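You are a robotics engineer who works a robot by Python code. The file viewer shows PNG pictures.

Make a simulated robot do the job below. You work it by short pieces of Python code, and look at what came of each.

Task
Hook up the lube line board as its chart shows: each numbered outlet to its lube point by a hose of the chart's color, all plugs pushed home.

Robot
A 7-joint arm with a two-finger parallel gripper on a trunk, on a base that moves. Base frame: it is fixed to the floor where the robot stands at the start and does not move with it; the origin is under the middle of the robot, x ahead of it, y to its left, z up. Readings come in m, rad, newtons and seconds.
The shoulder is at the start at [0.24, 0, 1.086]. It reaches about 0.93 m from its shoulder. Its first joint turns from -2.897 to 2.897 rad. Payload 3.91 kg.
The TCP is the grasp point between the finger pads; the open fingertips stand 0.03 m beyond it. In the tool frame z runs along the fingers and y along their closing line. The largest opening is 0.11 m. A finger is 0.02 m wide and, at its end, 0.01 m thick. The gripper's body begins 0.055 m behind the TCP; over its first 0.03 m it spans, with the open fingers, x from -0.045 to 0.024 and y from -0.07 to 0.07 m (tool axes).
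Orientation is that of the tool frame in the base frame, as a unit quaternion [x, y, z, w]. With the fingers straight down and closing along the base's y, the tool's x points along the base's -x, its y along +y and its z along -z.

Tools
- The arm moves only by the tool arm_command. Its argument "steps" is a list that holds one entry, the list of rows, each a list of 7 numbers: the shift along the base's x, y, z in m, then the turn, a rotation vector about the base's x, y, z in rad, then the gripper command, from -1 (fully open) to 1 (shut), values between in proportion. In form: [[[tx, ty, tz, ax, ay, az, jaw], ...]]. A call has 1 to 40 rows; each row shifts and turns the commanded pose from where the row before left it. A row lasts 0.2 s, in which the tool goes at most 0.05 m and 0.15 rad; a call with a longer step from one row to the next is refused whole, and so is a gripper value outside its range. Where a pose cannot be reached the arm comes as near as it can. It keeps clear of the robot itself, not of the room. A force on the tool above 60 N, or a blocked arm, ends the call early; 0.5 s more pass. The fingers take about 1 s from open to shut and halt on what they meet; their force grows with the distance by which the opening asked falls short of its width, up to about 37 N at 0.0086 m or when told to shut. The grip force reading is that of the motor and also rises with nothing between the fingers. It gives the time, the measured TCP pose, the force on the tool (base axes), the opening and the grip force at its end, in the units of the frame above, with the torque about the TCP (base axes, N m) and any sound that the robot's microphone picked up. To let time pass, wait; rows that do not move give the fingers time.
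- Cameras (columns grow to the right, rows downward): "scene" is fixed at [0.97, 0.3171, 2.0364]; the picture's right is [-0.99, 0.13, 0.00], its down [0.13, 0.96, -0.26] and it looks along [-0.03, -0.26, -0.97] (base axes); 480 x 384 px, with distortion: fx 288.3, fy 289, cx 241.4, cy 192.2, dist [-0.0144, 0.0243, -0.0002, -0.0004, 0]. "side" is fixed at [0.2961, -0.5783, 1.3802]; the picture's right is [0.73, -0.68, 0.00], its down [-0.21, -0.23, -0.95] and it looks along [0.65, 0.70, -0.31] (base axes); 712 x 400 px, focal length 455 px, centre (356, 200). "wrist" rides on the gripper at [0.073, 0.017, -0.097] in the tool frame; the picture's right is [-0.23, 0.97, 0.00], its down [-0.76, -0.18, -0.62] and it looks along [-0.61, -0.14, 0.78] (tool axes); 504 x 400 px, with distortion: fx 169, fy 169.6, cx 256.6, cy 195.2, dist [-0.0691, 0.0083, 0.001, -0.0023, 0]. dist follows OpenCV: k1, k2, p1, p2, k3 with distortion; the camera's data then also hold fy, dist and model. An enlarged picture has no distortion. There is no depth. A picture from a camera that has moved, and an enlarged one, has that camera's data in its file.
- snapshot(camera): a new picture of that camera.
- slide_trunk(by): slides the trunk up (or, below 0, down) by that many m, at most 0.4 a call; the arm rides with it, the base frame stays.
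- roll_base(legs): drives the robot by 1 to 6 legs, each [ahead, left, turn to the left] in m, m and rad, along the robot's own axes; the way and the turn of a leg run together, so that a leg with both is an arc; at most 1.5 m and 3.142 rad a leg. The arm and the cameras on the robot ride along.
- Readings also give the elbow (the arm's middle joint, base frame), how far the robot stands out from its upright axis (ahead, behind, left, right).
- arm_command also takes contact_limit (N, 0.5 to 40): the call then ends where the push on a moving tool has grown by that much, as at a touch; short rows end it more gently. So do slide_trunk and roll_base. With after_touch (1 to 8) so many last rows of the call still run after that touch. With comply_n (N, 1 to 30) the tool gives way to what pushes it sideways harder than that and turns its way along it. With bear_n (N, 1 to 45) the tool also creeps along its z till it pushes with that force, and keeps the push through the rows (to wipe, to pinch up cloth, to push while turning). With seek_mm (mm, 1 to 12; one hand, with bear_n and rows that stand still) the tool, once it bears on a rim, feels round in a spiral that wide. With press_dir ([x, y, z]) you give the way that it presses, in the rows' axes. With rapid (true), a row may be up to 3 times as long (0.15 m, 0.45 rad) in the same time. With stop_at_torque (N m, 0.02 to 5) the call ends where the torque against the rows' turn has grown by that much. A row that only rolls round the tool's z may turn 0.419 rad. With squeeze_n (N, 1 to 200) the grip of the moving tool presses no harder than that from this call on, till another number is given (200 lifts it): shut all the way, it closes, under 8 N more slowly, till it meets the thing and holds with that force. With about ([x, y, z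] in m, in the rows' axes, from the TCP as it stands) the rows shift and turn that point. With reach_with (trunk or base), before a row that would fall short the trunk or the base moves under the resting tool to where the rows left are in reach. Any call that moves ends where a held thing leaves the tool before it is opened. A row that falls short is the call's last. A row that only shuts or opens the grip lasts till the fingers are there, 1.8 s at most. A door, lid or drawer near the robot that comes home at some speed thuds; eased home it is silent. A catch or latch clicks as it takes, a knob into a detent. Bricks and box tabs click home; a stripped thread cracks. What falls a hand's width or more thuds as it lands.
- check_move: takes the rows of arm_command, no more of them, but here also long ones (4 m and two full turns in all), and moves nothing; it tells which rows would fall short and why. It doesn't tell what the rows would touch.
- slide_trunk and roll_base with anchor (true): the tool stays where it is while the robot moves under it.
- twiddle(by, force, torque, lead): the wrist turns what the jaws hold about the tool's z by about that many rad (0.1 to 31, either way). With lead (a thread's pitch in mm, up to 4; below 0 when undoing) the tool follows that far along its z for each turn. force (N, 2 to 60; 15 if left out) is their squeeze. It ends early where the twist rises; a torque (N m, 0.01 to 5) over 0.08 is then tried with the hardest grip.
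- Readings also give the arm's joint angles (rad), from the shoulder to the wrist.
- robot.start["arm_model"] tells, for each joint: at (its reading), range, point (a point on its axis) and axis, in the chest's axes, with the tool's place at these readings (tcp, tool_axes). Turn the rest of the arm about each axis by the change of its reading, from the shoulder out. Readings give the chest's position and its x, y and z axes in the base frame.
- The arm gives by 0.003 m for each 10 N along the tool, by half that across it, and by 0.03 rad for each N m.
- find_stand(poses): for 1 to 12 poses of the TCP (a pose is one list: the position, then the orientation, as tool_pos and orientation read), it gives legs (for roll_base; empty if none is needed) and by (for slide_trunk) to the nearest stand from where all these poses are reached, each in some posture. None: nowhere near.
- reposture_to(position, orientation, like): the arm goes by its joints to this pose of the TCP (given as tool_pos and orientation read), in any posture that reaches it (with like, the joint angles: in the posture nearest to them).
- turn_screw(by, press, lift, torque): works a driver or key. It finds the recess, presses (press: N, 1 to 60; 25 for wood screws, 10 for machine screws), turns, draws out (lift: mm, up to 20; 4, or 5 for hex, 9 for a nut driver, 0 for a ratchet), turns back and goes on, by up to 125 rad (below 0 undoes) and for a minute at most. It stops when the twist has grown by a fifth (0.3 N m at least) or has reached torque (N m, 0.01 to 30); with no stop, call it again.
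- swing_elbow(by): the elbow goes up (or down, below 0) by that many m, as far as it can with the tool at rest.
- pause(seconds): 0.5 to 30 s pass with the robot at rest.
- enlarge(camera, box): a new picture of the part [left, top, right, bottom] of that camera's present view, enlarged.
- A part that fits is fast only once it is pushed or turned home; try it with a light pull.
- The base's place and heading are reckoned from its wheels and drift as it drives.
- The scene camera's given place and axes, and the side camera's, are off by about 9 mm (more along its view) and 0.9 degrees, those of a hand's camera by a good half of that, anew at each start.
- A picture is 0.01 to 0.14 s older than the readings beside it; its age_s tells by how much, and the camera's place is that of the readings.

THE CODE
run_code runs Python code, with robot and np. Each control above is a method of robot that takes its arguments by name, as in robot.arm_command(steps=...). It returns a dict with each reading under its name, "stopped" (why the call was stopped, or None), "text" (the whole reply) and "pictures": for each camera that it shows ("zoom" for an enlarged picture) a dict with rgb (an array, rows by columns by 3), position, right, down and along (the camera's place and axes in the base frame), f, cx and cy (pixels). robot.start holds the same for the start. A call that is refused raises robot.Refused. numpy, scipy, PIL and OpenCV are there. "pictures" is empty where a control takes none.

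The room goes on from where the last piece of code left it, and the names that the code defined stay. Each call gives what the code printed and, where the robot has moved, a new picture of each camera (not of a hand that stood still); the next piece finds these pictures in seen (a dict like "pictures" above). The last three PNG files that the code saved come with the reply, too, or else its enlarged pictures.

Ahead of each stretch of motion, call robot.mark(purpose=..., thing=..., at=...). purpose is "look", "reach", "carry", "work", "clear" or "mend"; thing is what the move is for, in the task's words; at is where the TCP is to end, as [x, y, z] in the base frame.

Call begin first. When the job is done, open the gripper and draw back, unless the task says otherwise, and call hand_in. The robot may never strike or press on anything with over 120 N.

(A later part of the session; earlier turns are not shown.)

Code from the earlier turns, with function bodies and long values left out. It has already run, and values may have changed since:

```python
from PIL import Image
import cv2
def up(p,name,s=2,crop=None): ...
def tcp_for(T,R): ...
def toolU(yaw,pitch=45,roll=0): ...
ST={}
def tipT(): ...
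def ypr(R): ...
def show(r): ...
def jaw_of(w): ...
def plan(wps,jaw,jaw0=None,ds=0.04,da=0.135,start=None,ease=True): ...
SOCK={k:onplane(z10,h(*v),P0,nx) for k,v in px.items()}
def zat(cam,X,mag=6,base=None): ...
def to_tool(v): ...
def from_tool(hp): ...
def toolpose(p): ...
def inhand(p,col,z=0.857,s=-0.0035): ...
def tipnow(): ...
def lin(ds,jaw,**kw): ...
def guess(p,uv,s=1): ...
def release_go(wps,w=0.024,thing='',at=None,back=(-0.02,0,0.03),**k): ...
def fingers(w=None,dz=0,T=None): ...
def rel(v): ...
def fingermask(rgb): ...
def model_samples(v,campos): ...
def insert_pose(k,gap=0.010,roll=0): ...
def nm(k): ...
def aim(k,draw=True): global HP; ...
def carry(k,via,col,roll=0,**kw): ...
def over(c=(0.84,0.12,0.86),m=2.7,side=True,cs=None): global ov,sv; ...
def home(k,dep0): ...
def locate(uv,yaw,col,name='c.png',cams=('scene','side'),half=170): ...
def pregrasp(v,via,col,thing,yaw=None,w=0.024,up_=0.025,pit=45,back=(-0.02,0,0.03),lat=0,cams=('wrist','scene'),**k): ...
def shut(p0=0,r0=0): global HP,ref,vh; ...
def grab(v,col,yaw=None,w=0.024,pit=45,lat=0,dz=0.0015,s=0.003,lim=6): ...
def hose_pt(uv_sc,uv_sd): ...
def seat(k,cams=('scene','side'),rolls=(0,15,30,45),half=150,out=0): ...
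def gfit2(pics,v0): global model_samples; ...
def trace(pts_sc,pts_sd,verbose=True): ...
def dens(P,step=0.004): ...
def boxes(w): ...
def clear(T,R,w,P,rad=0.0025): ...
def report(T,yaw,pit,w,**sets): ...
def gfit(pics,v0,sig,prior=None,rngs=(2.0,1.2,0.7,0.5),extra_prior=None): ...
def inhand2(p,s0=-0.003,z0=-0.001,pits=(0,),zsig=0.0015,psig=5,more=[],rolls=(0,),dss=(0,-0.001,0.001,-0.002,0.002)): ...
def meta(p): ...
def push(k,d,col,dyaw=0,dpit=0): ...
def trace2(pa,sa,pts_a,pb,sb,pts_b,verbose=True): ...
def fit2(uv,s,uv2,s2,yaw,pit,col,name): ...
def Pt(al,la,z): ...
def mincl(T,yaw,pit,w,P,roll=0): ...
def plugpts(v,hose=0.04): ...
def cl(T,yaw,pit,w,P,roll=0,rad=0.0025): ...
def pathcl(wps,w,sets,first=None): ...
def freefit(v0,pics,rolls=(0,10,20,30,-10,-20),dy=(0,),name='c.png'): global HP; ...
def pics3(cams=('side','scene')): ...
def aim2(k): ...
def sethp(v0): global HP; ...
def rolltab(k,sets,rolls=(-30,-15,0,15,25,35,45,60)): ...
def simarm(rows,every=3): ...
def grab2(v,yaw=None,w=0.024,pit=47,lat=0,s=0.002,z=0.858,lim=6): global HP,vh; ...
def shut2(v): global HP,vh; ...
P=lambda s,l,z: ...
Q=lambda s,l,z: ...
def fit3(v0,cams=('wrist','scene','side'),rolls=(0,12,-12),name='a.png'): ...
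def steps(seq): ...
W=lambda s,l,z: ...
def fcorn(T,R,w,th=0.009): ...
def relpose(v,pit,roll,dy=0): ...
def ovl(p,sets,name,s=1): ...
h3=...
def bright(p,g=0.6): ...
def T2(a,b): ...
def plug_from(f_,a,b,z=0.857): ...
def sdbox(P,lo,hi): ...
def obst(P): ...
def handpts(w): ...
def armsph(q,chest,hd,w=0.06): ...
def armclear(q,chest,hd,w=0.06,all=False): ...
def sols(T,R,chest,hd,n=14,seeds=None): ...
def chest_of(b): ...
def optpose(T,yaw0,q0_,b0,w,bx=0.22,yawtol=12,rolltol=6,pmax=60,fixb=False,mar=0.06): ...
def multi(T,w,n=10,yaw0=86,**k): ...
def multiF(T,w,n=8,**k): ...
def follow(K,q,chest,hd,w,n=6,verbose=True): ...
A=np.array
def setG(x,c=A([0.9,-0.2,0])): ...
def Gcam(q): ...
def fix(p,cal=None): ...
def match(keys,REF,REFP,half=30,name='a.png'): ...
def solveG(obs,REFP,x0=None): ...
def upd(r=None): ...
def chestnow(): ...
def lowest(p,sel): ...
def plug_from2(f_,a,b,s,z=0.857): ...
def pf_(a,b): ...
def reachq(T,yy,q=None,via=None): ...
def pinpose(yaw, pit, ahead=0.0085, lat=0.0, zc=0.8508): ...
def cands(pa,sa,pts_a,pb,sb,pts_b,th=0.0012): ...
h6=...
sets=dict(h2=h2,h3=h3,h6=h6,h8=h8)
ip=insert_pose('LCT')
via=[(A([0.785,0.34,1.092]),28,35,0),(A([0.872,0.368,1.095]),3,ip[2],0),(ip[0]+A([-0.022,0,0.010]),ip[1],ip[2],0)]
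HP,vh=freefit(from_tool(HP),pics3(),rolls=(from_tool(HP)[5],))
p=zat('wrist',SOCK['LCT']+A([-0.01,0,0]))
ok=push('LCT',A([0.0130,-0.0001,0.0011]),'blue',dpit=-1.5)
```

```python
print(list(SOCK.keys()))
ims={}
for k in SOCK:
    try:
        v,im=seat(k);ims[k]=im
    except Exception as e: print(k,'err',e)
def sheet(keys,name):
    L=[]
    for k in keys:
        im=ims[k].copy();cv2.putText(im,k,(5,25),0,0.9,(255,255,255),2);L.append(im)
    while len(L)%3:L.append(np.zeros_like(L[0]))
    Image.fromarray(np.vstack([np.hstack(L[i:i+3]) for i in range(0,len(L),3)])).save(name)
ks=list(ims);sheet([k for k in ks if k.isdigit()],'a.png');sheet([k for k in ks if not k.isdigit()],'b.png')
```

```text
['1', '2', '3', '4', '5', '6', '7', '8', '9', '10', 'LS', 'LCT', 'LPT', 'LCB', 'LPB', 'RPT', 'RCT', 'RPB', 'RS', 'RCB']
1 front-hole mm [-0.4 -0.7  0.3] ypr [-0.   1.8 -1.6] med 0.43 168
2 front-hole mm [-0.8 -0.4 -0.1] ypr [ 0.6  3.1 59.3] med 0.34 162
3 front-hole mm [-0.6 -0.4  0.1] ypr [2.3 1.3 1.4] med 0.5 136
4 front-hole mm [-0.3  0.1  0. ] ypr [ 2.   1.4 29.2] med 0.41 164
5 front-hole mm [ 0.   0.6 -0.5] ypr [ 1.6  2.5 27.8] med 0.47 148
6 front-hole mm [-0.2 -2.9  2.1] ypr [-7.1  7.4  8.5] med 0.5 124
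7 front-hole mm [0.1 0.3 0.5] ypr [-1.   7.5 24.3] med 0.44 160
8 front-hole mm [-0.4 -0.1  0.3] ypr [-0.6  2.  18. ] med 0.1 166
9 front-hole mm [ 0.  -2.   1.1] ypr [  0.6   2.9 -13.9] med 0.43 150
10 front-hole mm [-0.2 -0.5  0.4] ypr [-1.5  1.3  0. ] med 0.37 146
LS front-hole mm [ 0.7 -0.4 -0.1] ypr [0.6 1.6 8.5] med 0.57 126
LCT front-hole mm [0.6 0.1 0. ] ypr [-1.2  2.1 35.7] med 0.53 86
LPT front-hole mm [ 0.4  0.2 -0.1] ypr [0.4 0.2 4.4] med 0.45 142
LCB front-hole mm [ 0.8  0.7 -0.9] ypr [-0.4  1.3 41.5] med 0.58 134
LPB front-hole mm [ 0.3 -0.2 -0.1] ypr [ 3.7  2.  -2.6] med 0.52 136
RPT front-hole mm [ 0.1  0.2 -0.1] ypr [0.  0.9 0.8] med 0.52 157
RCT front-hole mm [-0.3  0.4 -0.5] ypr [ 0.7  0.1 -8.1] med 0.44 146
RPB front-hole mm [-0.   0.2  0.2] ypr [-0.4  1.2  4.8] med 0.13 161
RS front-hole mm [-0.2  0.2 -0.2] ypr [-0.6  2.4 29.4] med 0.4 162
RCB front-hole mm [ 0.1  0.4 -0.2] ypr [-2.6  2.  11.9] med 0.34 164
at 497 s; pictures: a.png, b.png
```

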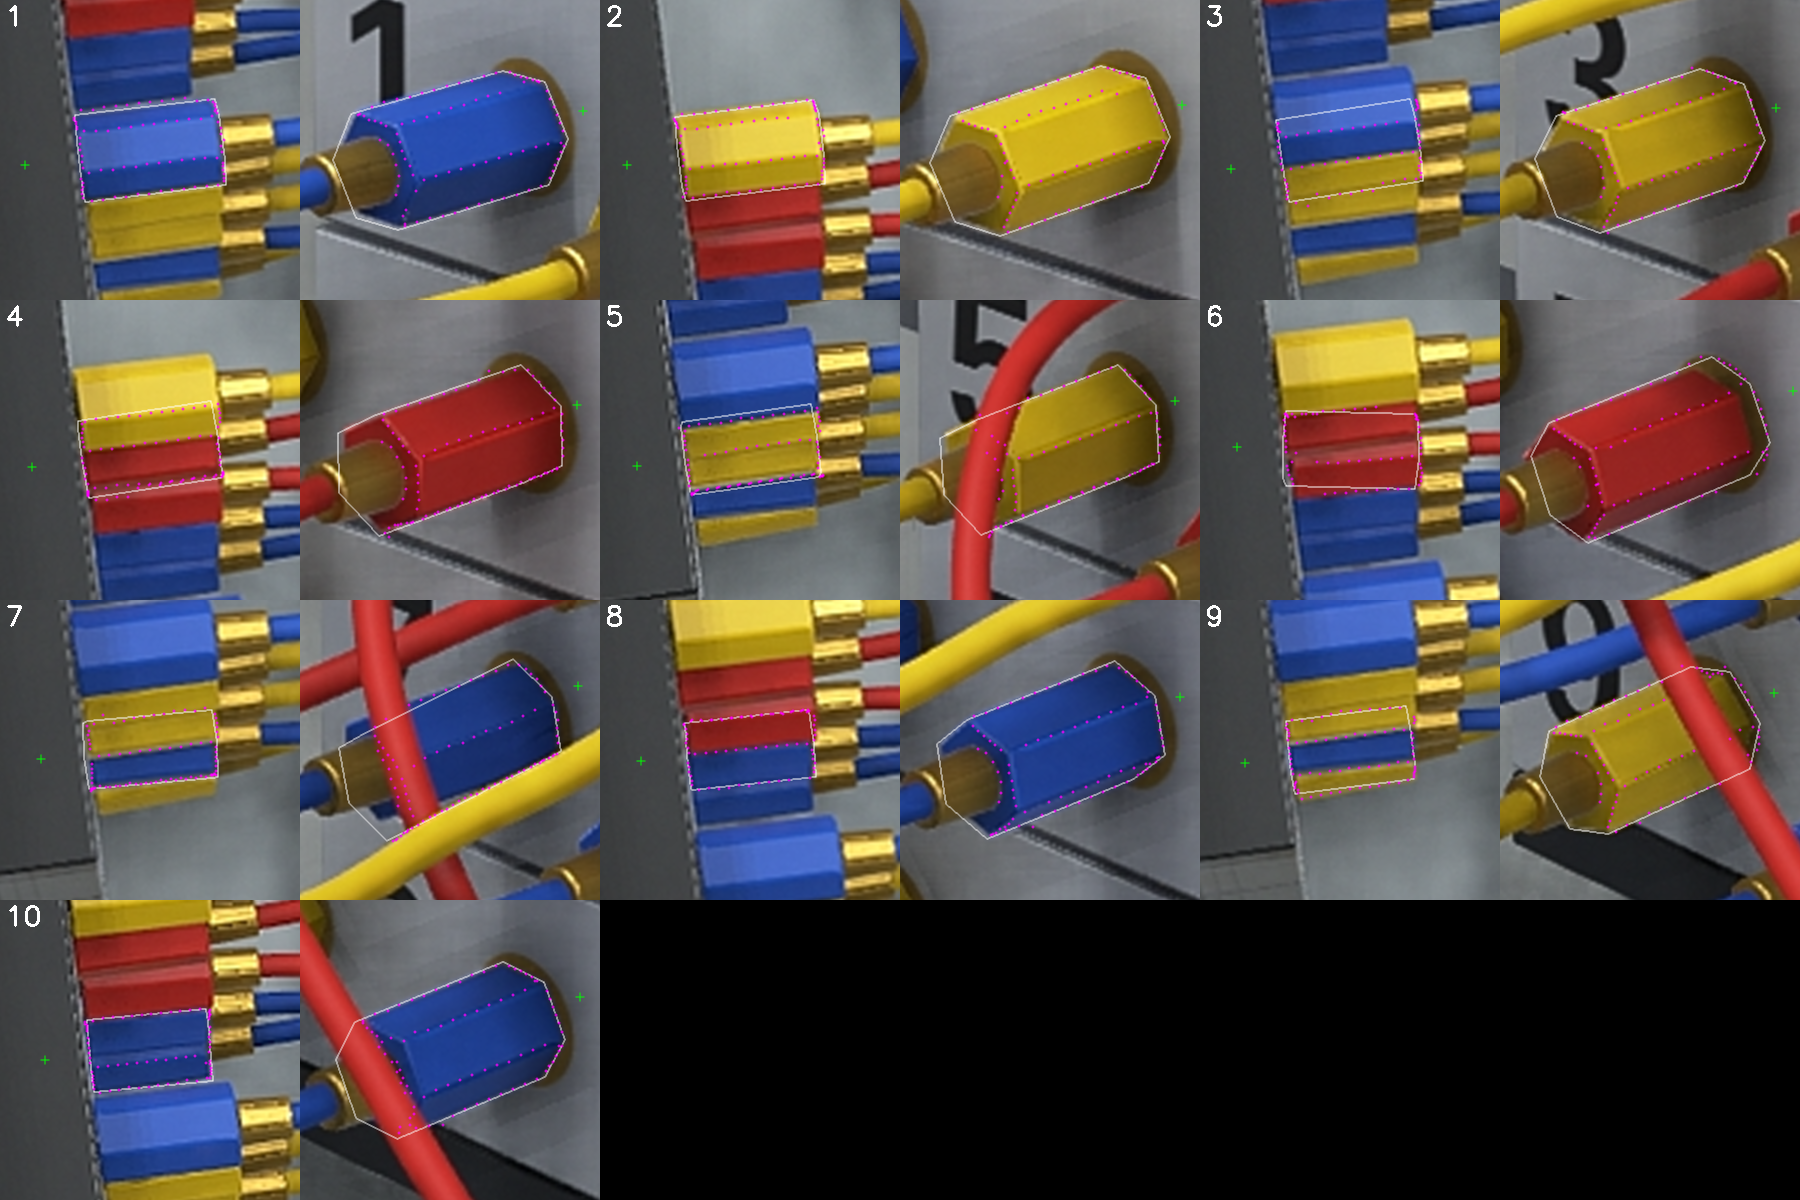

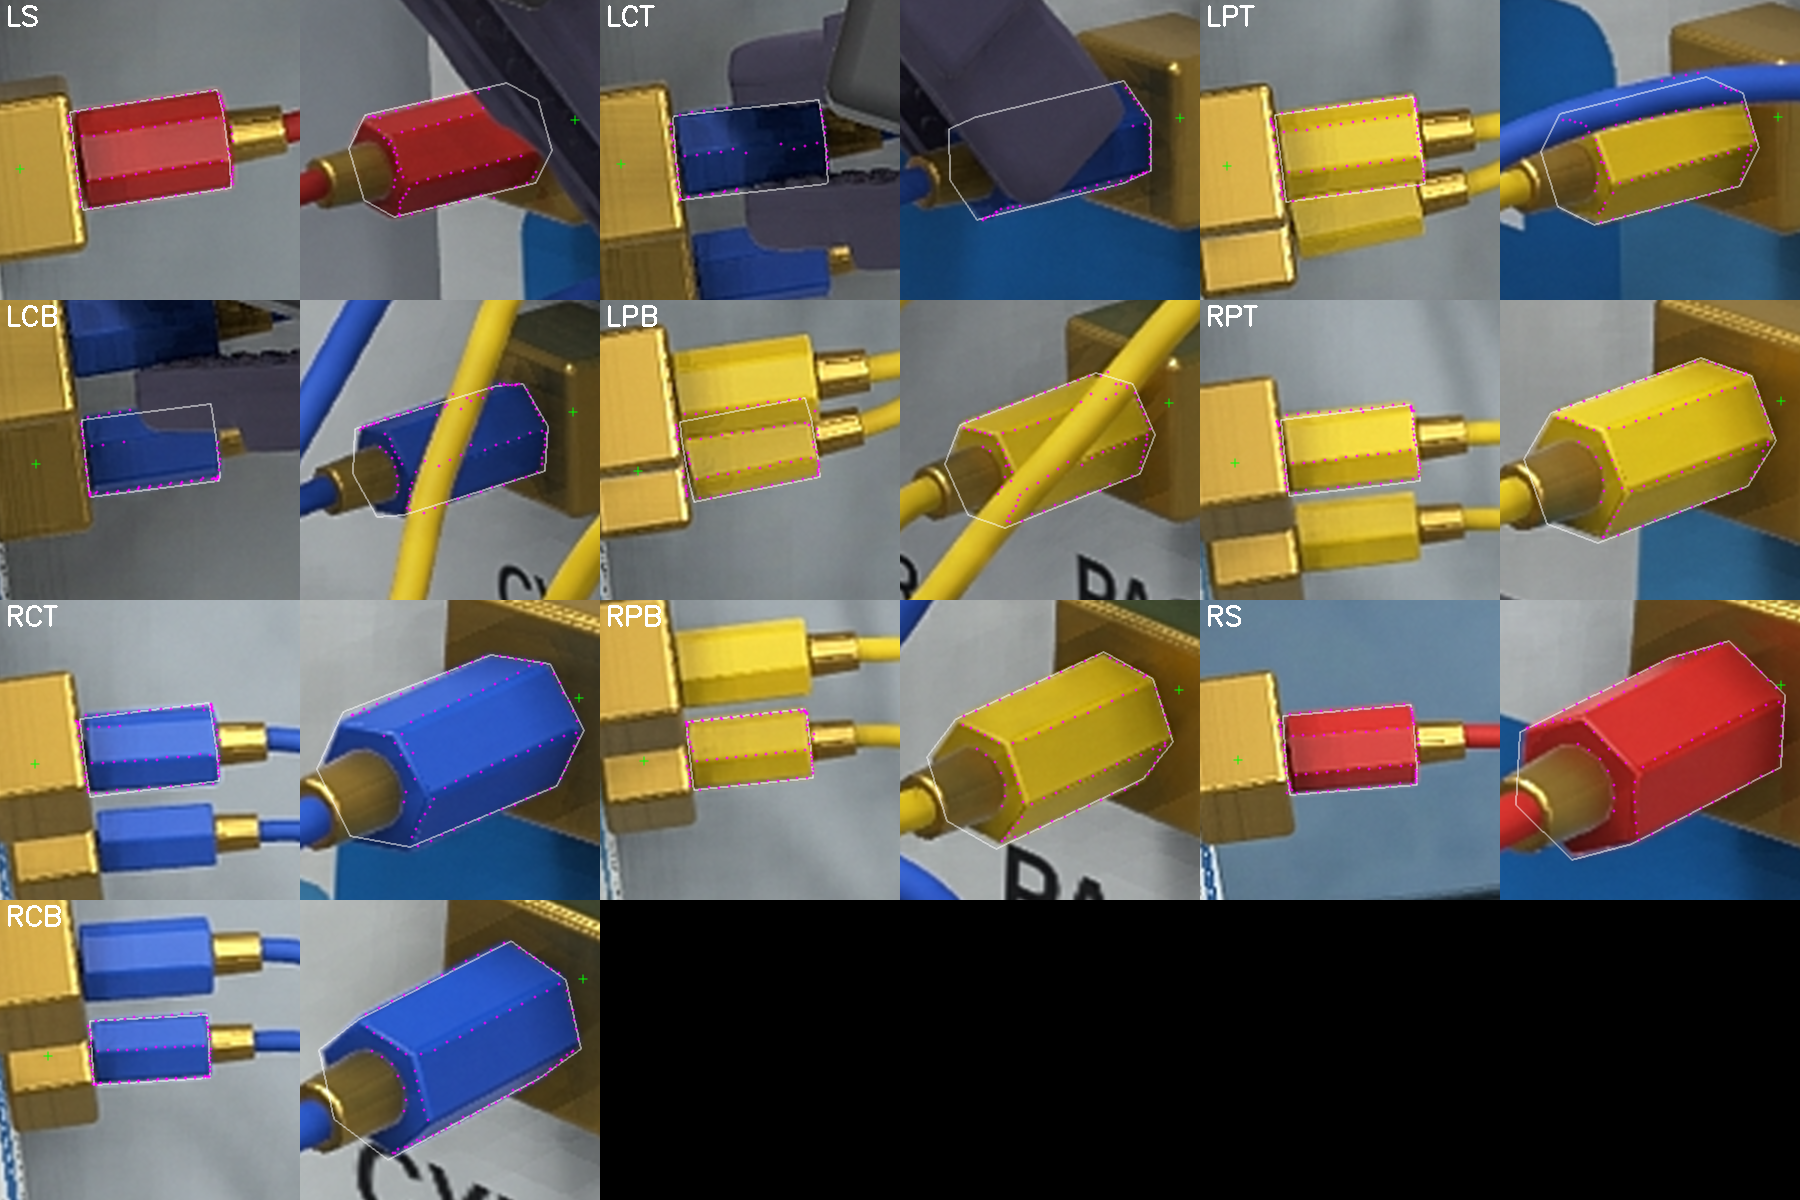

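```python
y0=ypr(ST['R'])
wps=[(A([0.87,0.36,1.15]),0,36,0),(A([0.74,0.32,1.17]),0,36,0)]
pathcl(wps,0.024,dict(h6=h6,h3=h3),first=A([-0.02,0,0.03]))
robot.mark(purpose='clear',thing='blue plug that is home in LEFT CYLINDER TOP',at=list(tcp_for(wps[-1][0],toolU(0,36))))
r=upd(robot.arm_command(steps=[[[0,0,0,0,0,0,jaw_of(0.024)]]]));print(r['width'])
y0=ypr(ST['R'])
rows=plan([(tipT()+A([-0.02,0,0.03]),*y0)]+wps,jaw_of(0.024))
for i,row in enumerate(rows):
    if i>=3: row[6]=-1.0
c=robot.check_move(steps=[rows]);print(len(rows),c['text'][:200])
if 'every row is in reach' in c['text']:
    r=upd(robot.arm_command(steps=[rows]));show(r)
    up(zat('side',A([0.93,0.15,1.0]),2.3),'a.png',2.4)
    up(zat('scene',A([0.90,0.15,0.98]),2.0),'b.png',3)
    up(zat('side',A([1.02,0.15,1.28]),2.8),'c.png',1.6)
```

```text
h6 49.6 finL [ 0.962  0.372  1.067  0.284 36.138  0.177]
h3 68.3 tipR [ 0.962  0.372  1.067  0.284 36.138  0.177]
0.0237
7 every row is in reach
t 500.4 stop None | T [0.74   0.3215 1.1702] ypr [-0.1 35.8  0. ] F [-0.4, 0.1, -0.4] M [-0.02, 0.0, 0.03] w 0.1094 gf 0.0
   q [-1.721, 1.761, 0.956, 1.89, 1.337, 1.47, -0.276] elbow [0.2957, 0.3895, 1.1744] chest [0.2288, 0.0357, 1.089] []
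at 500 s; pictures: scene, wrist, side, a.png, b.png, c.png
```

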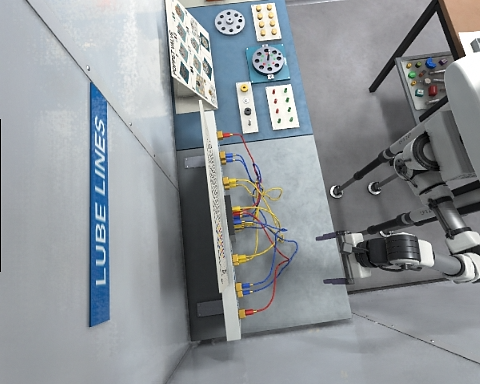

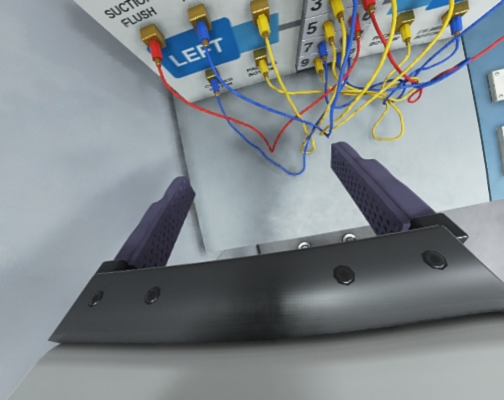

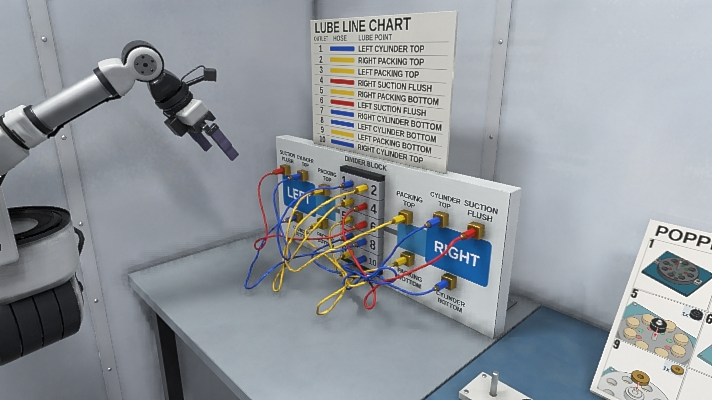

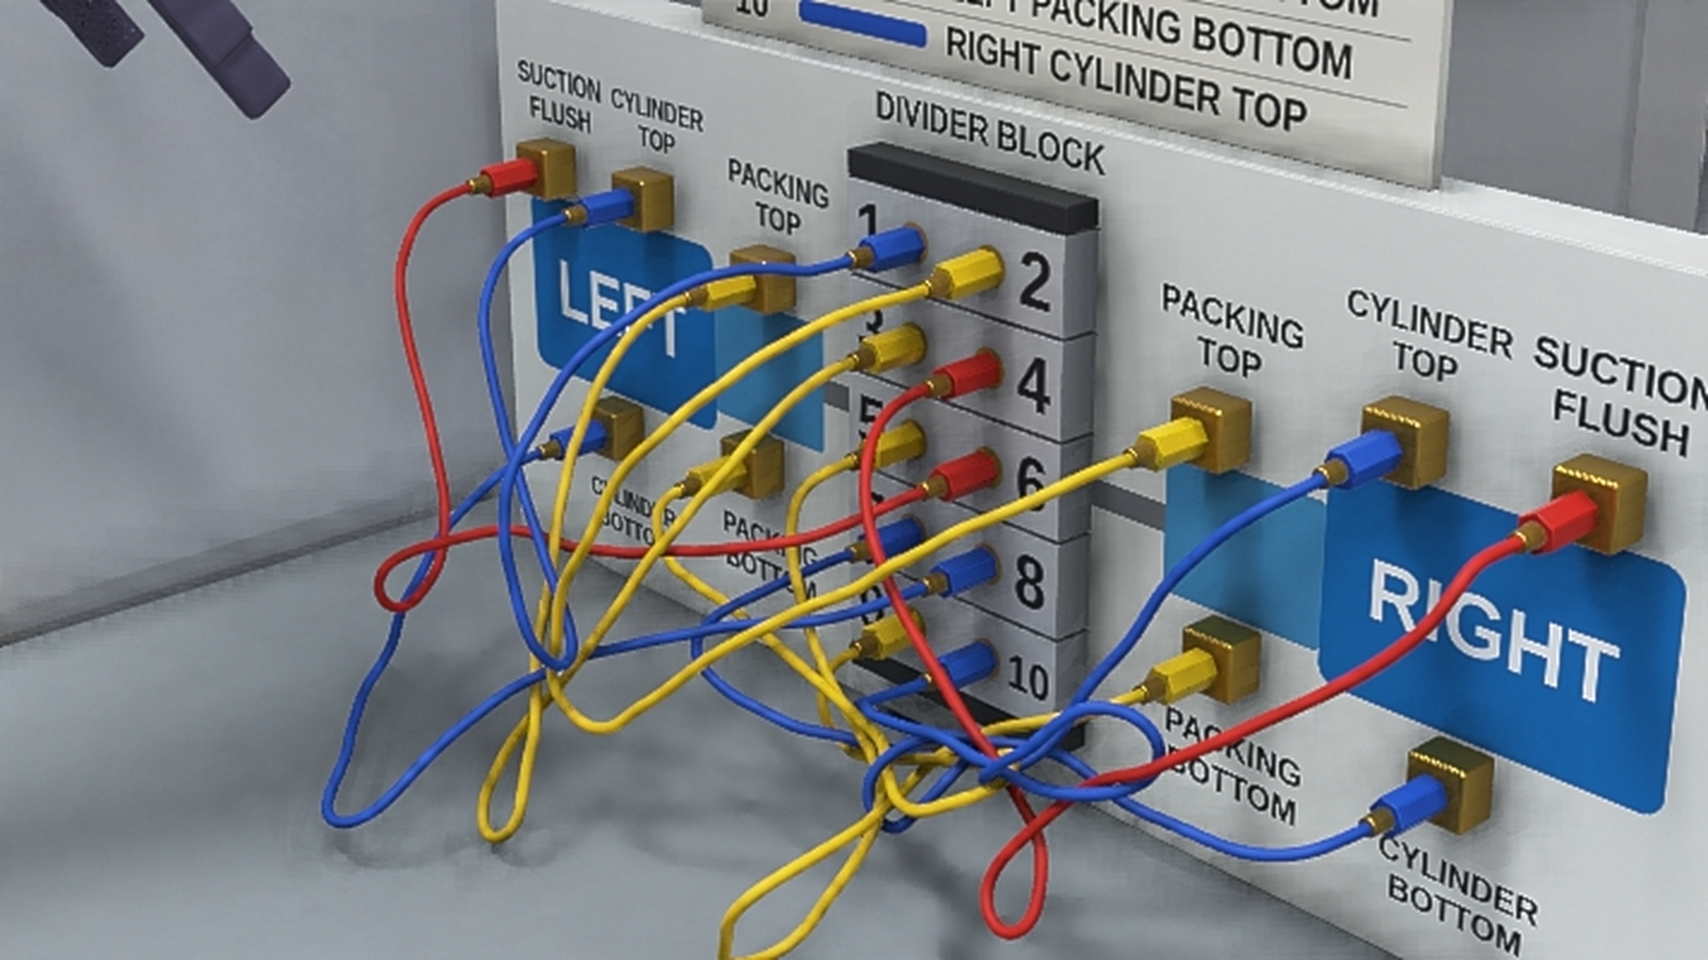

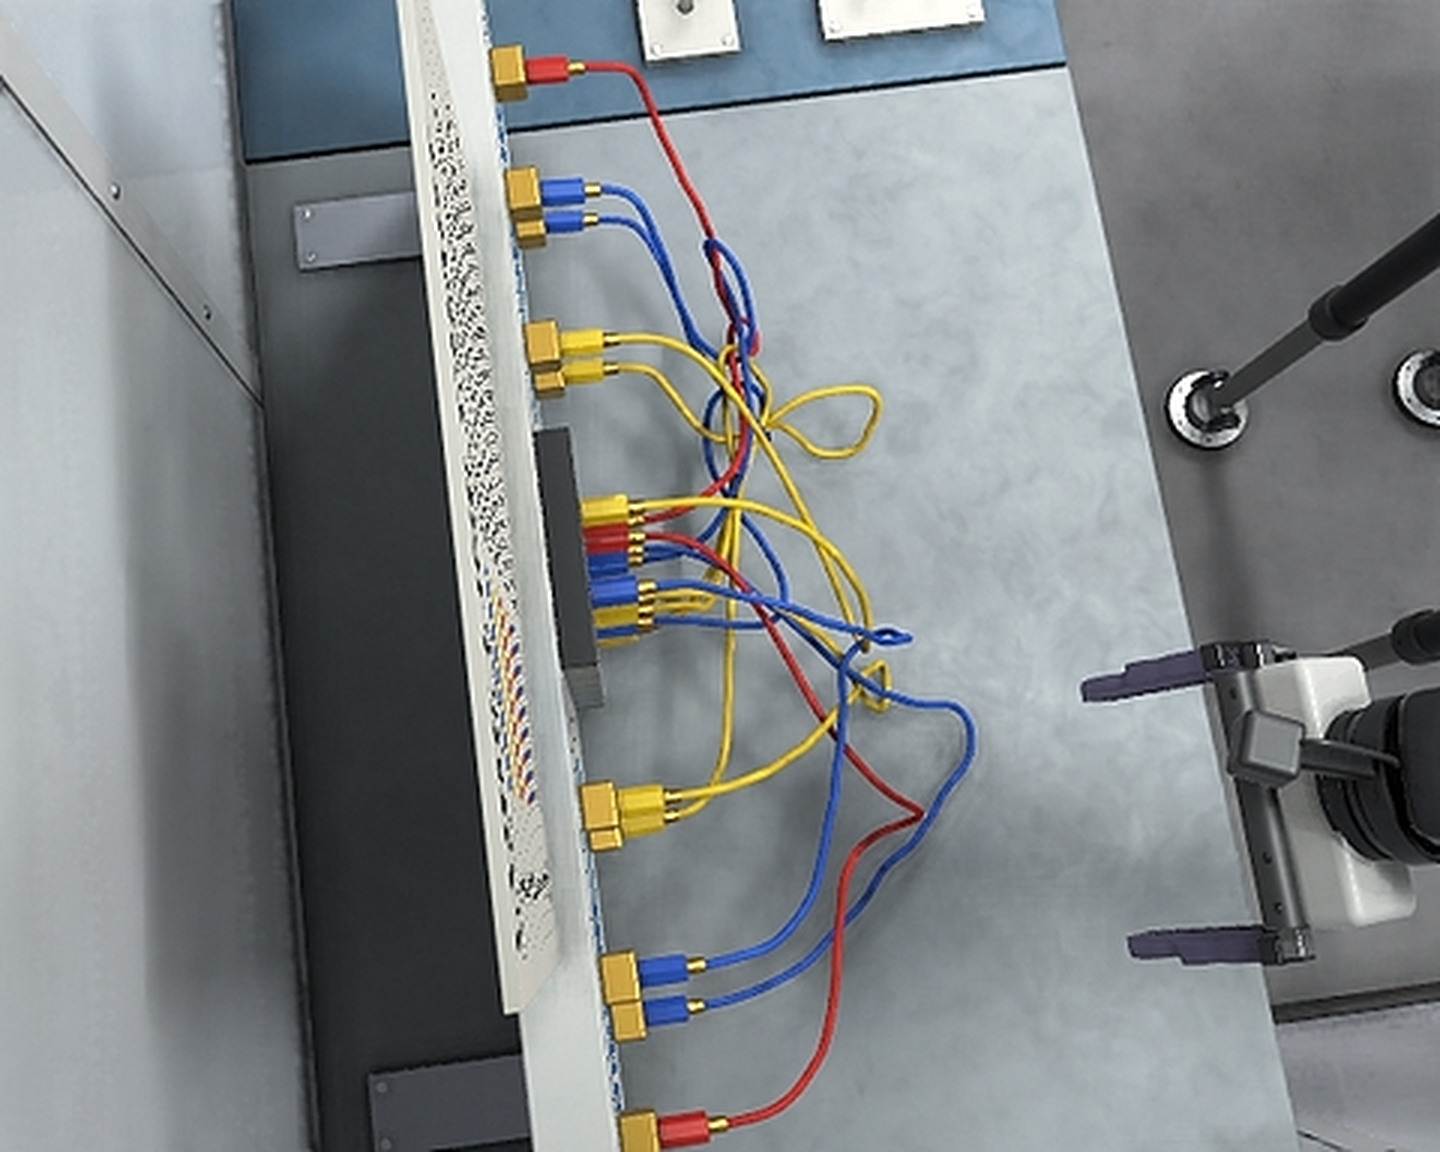

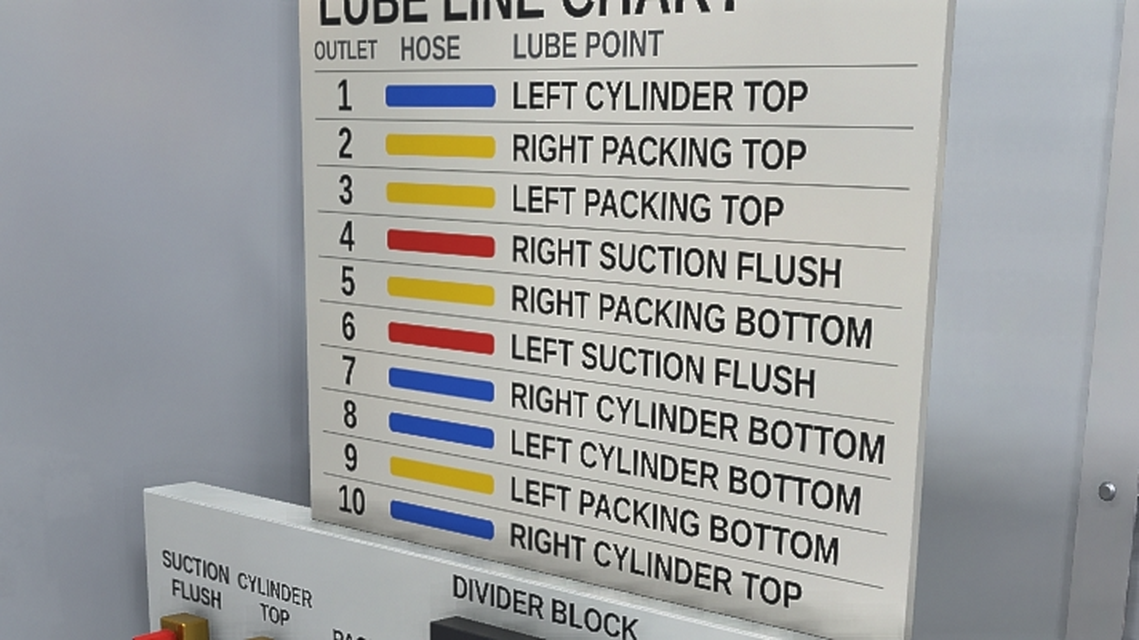

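```python
K0=A([0.875,0.06,0.905])
up(zat('side',K0,6),'a.png',2.4);up(zat('scene',K0,6),'b.png',3);up(zat('wrist',K0,5),'c.png',2.6)
for k in('LCT','1','2','LS','LCB'): seat(k)
```

```text
LCT front-hole mm [ 0.1 -0.3 -0. ] ypr [-0.1  1.7 33.7] med 0.25 156
1 front-hole mm [-0.4 -0.8  0.3] ypr [-0.1  1.8 -1.8] med 0.41 169
2 front-hole mm [-0.7 -0.3 -0.1] ypr [0.7 3.7 1.3] med 0.38 159
LS front-hole mm [ 0.1 -0.1 -0.8] ypr [ 0.9 -1.1  9.2] med 0.56 137
LCB front-hole mm [ 0.7  0.5 -0.5] ypr [ 0.6  3.1 -8.8] med 0.45 146
at 500 s; pictures: a.png, b.png, c.png
```

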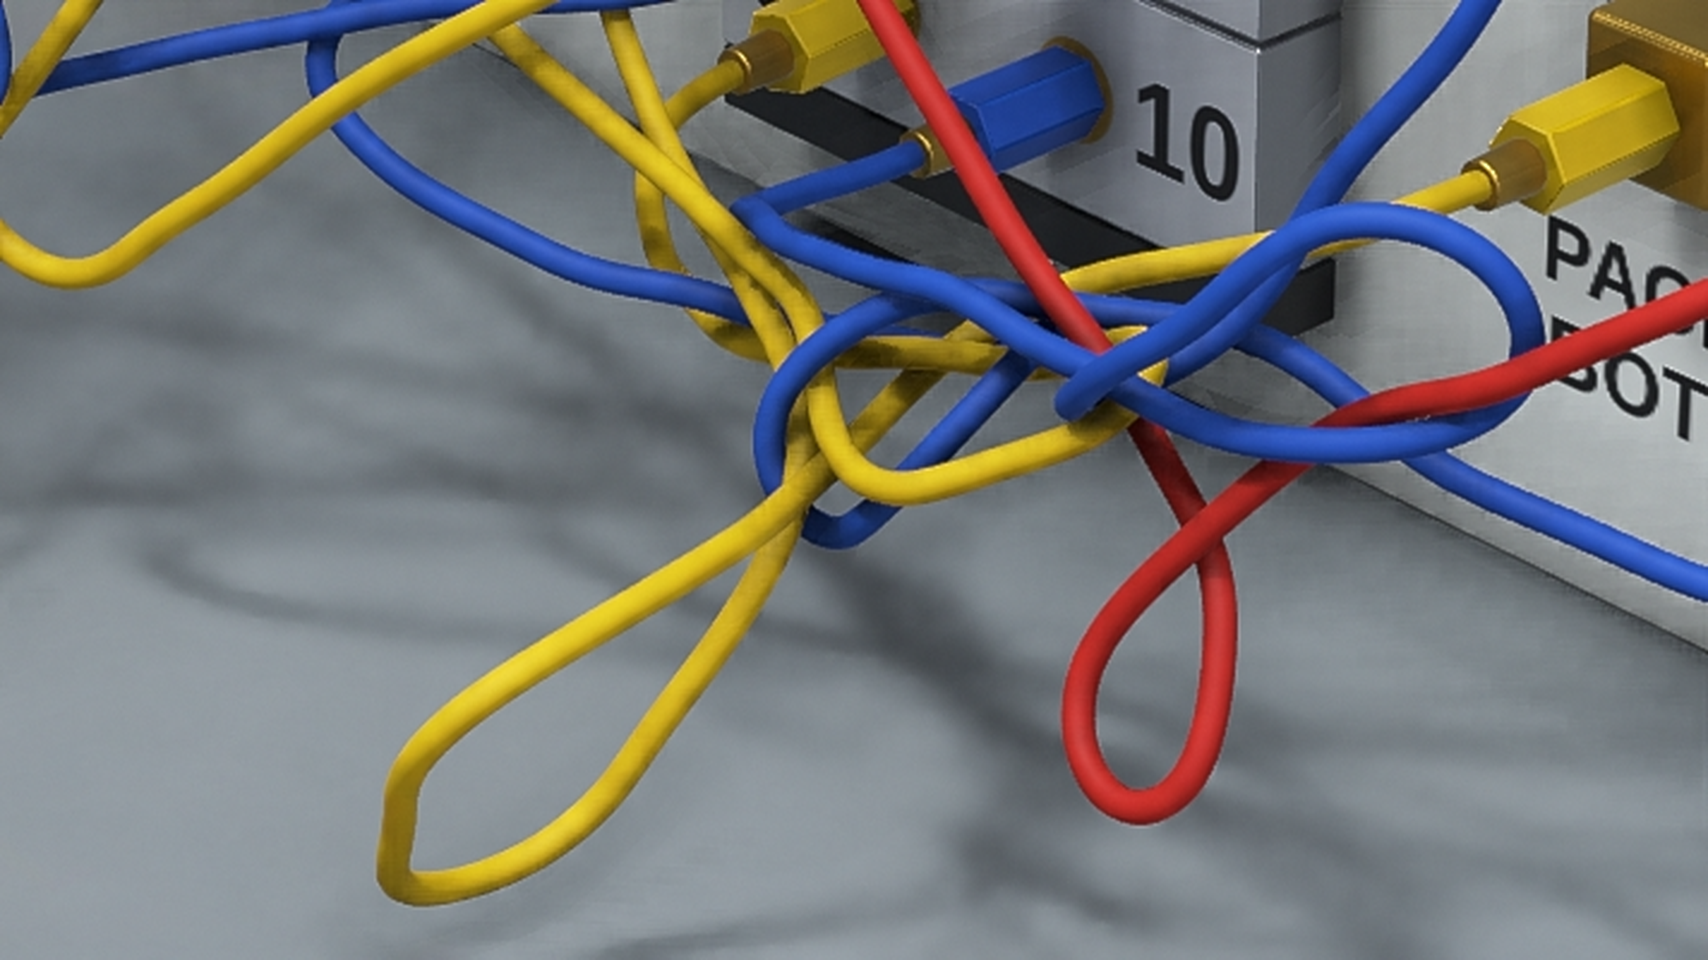

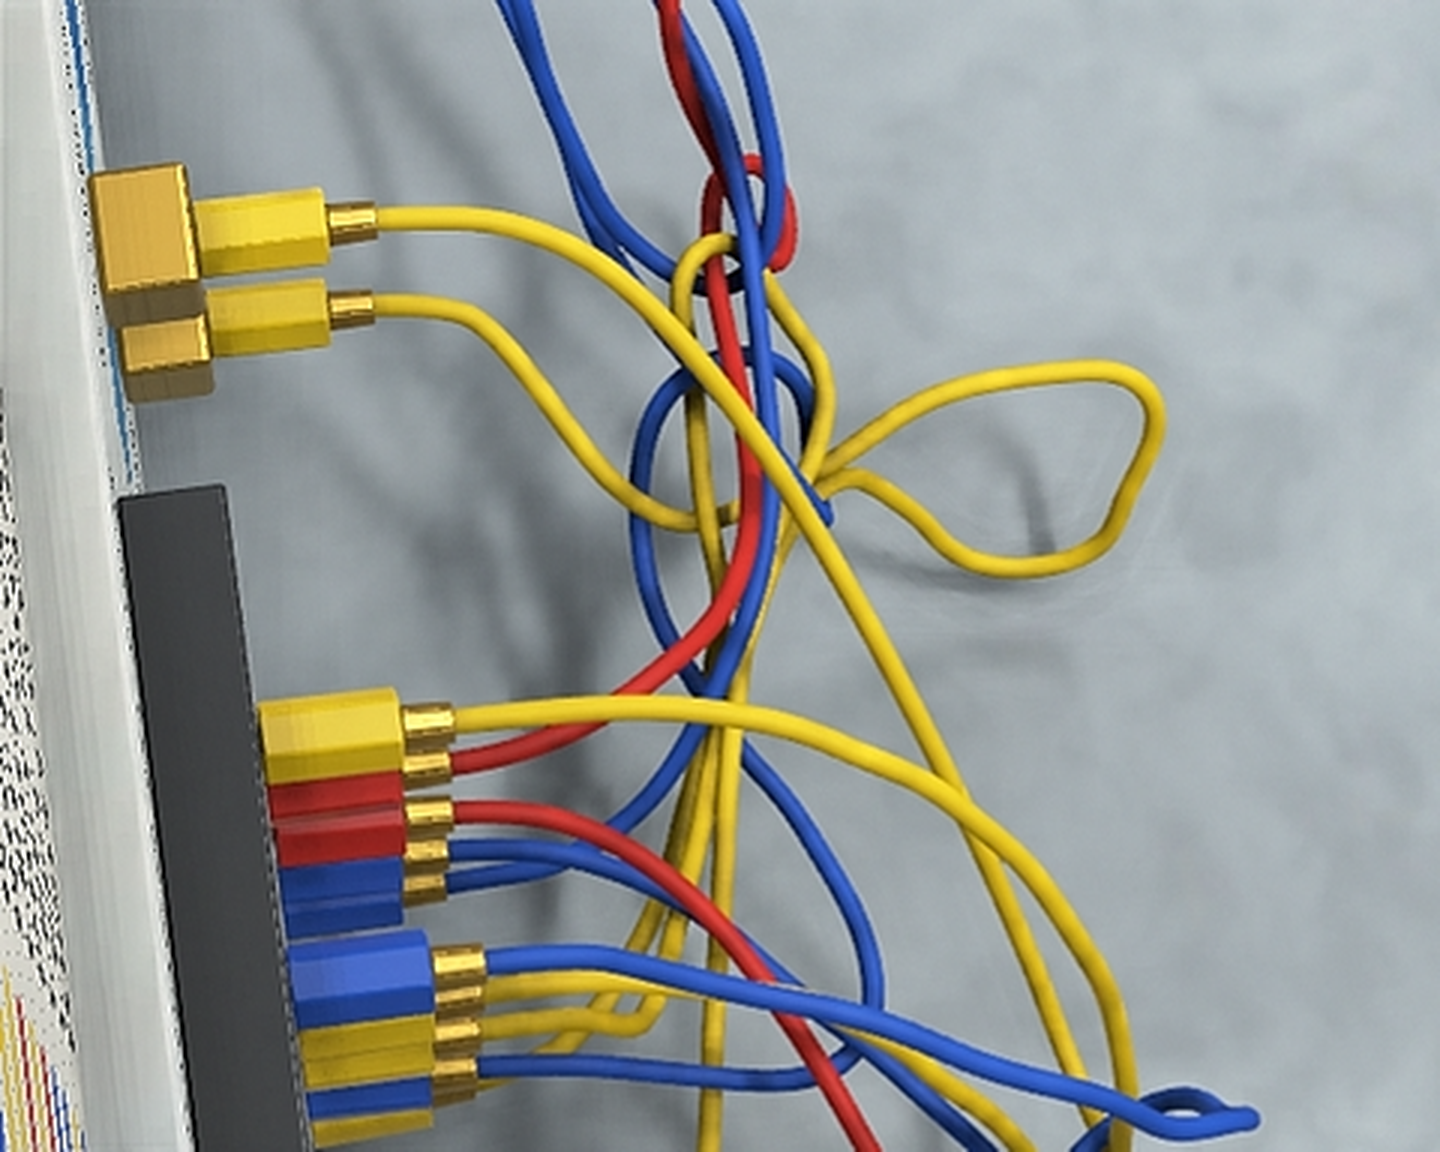

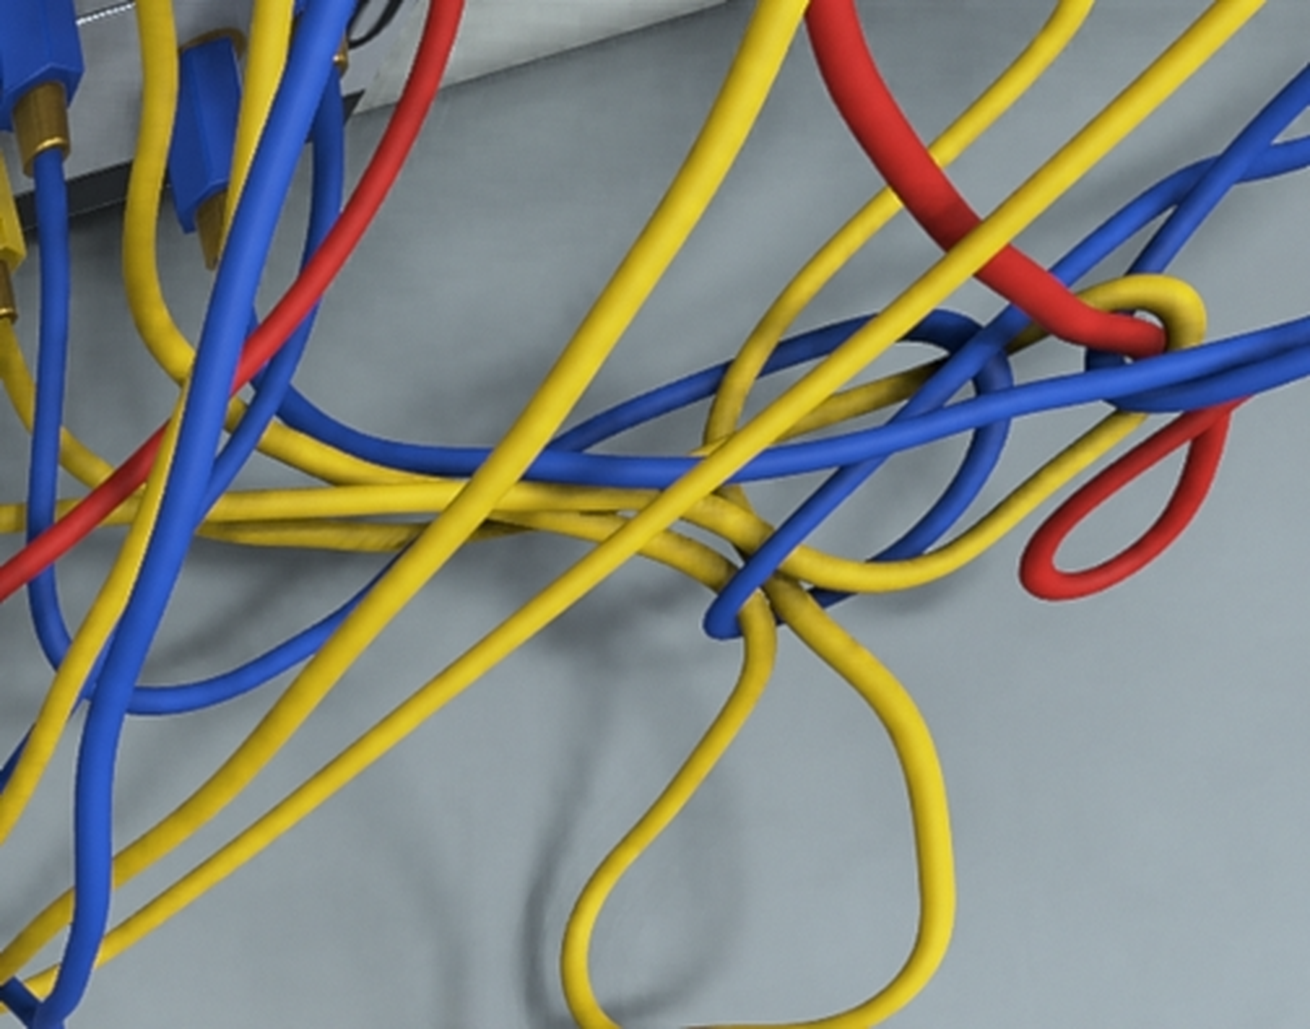

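Request:
hand_in()

```text
Handed in.
```

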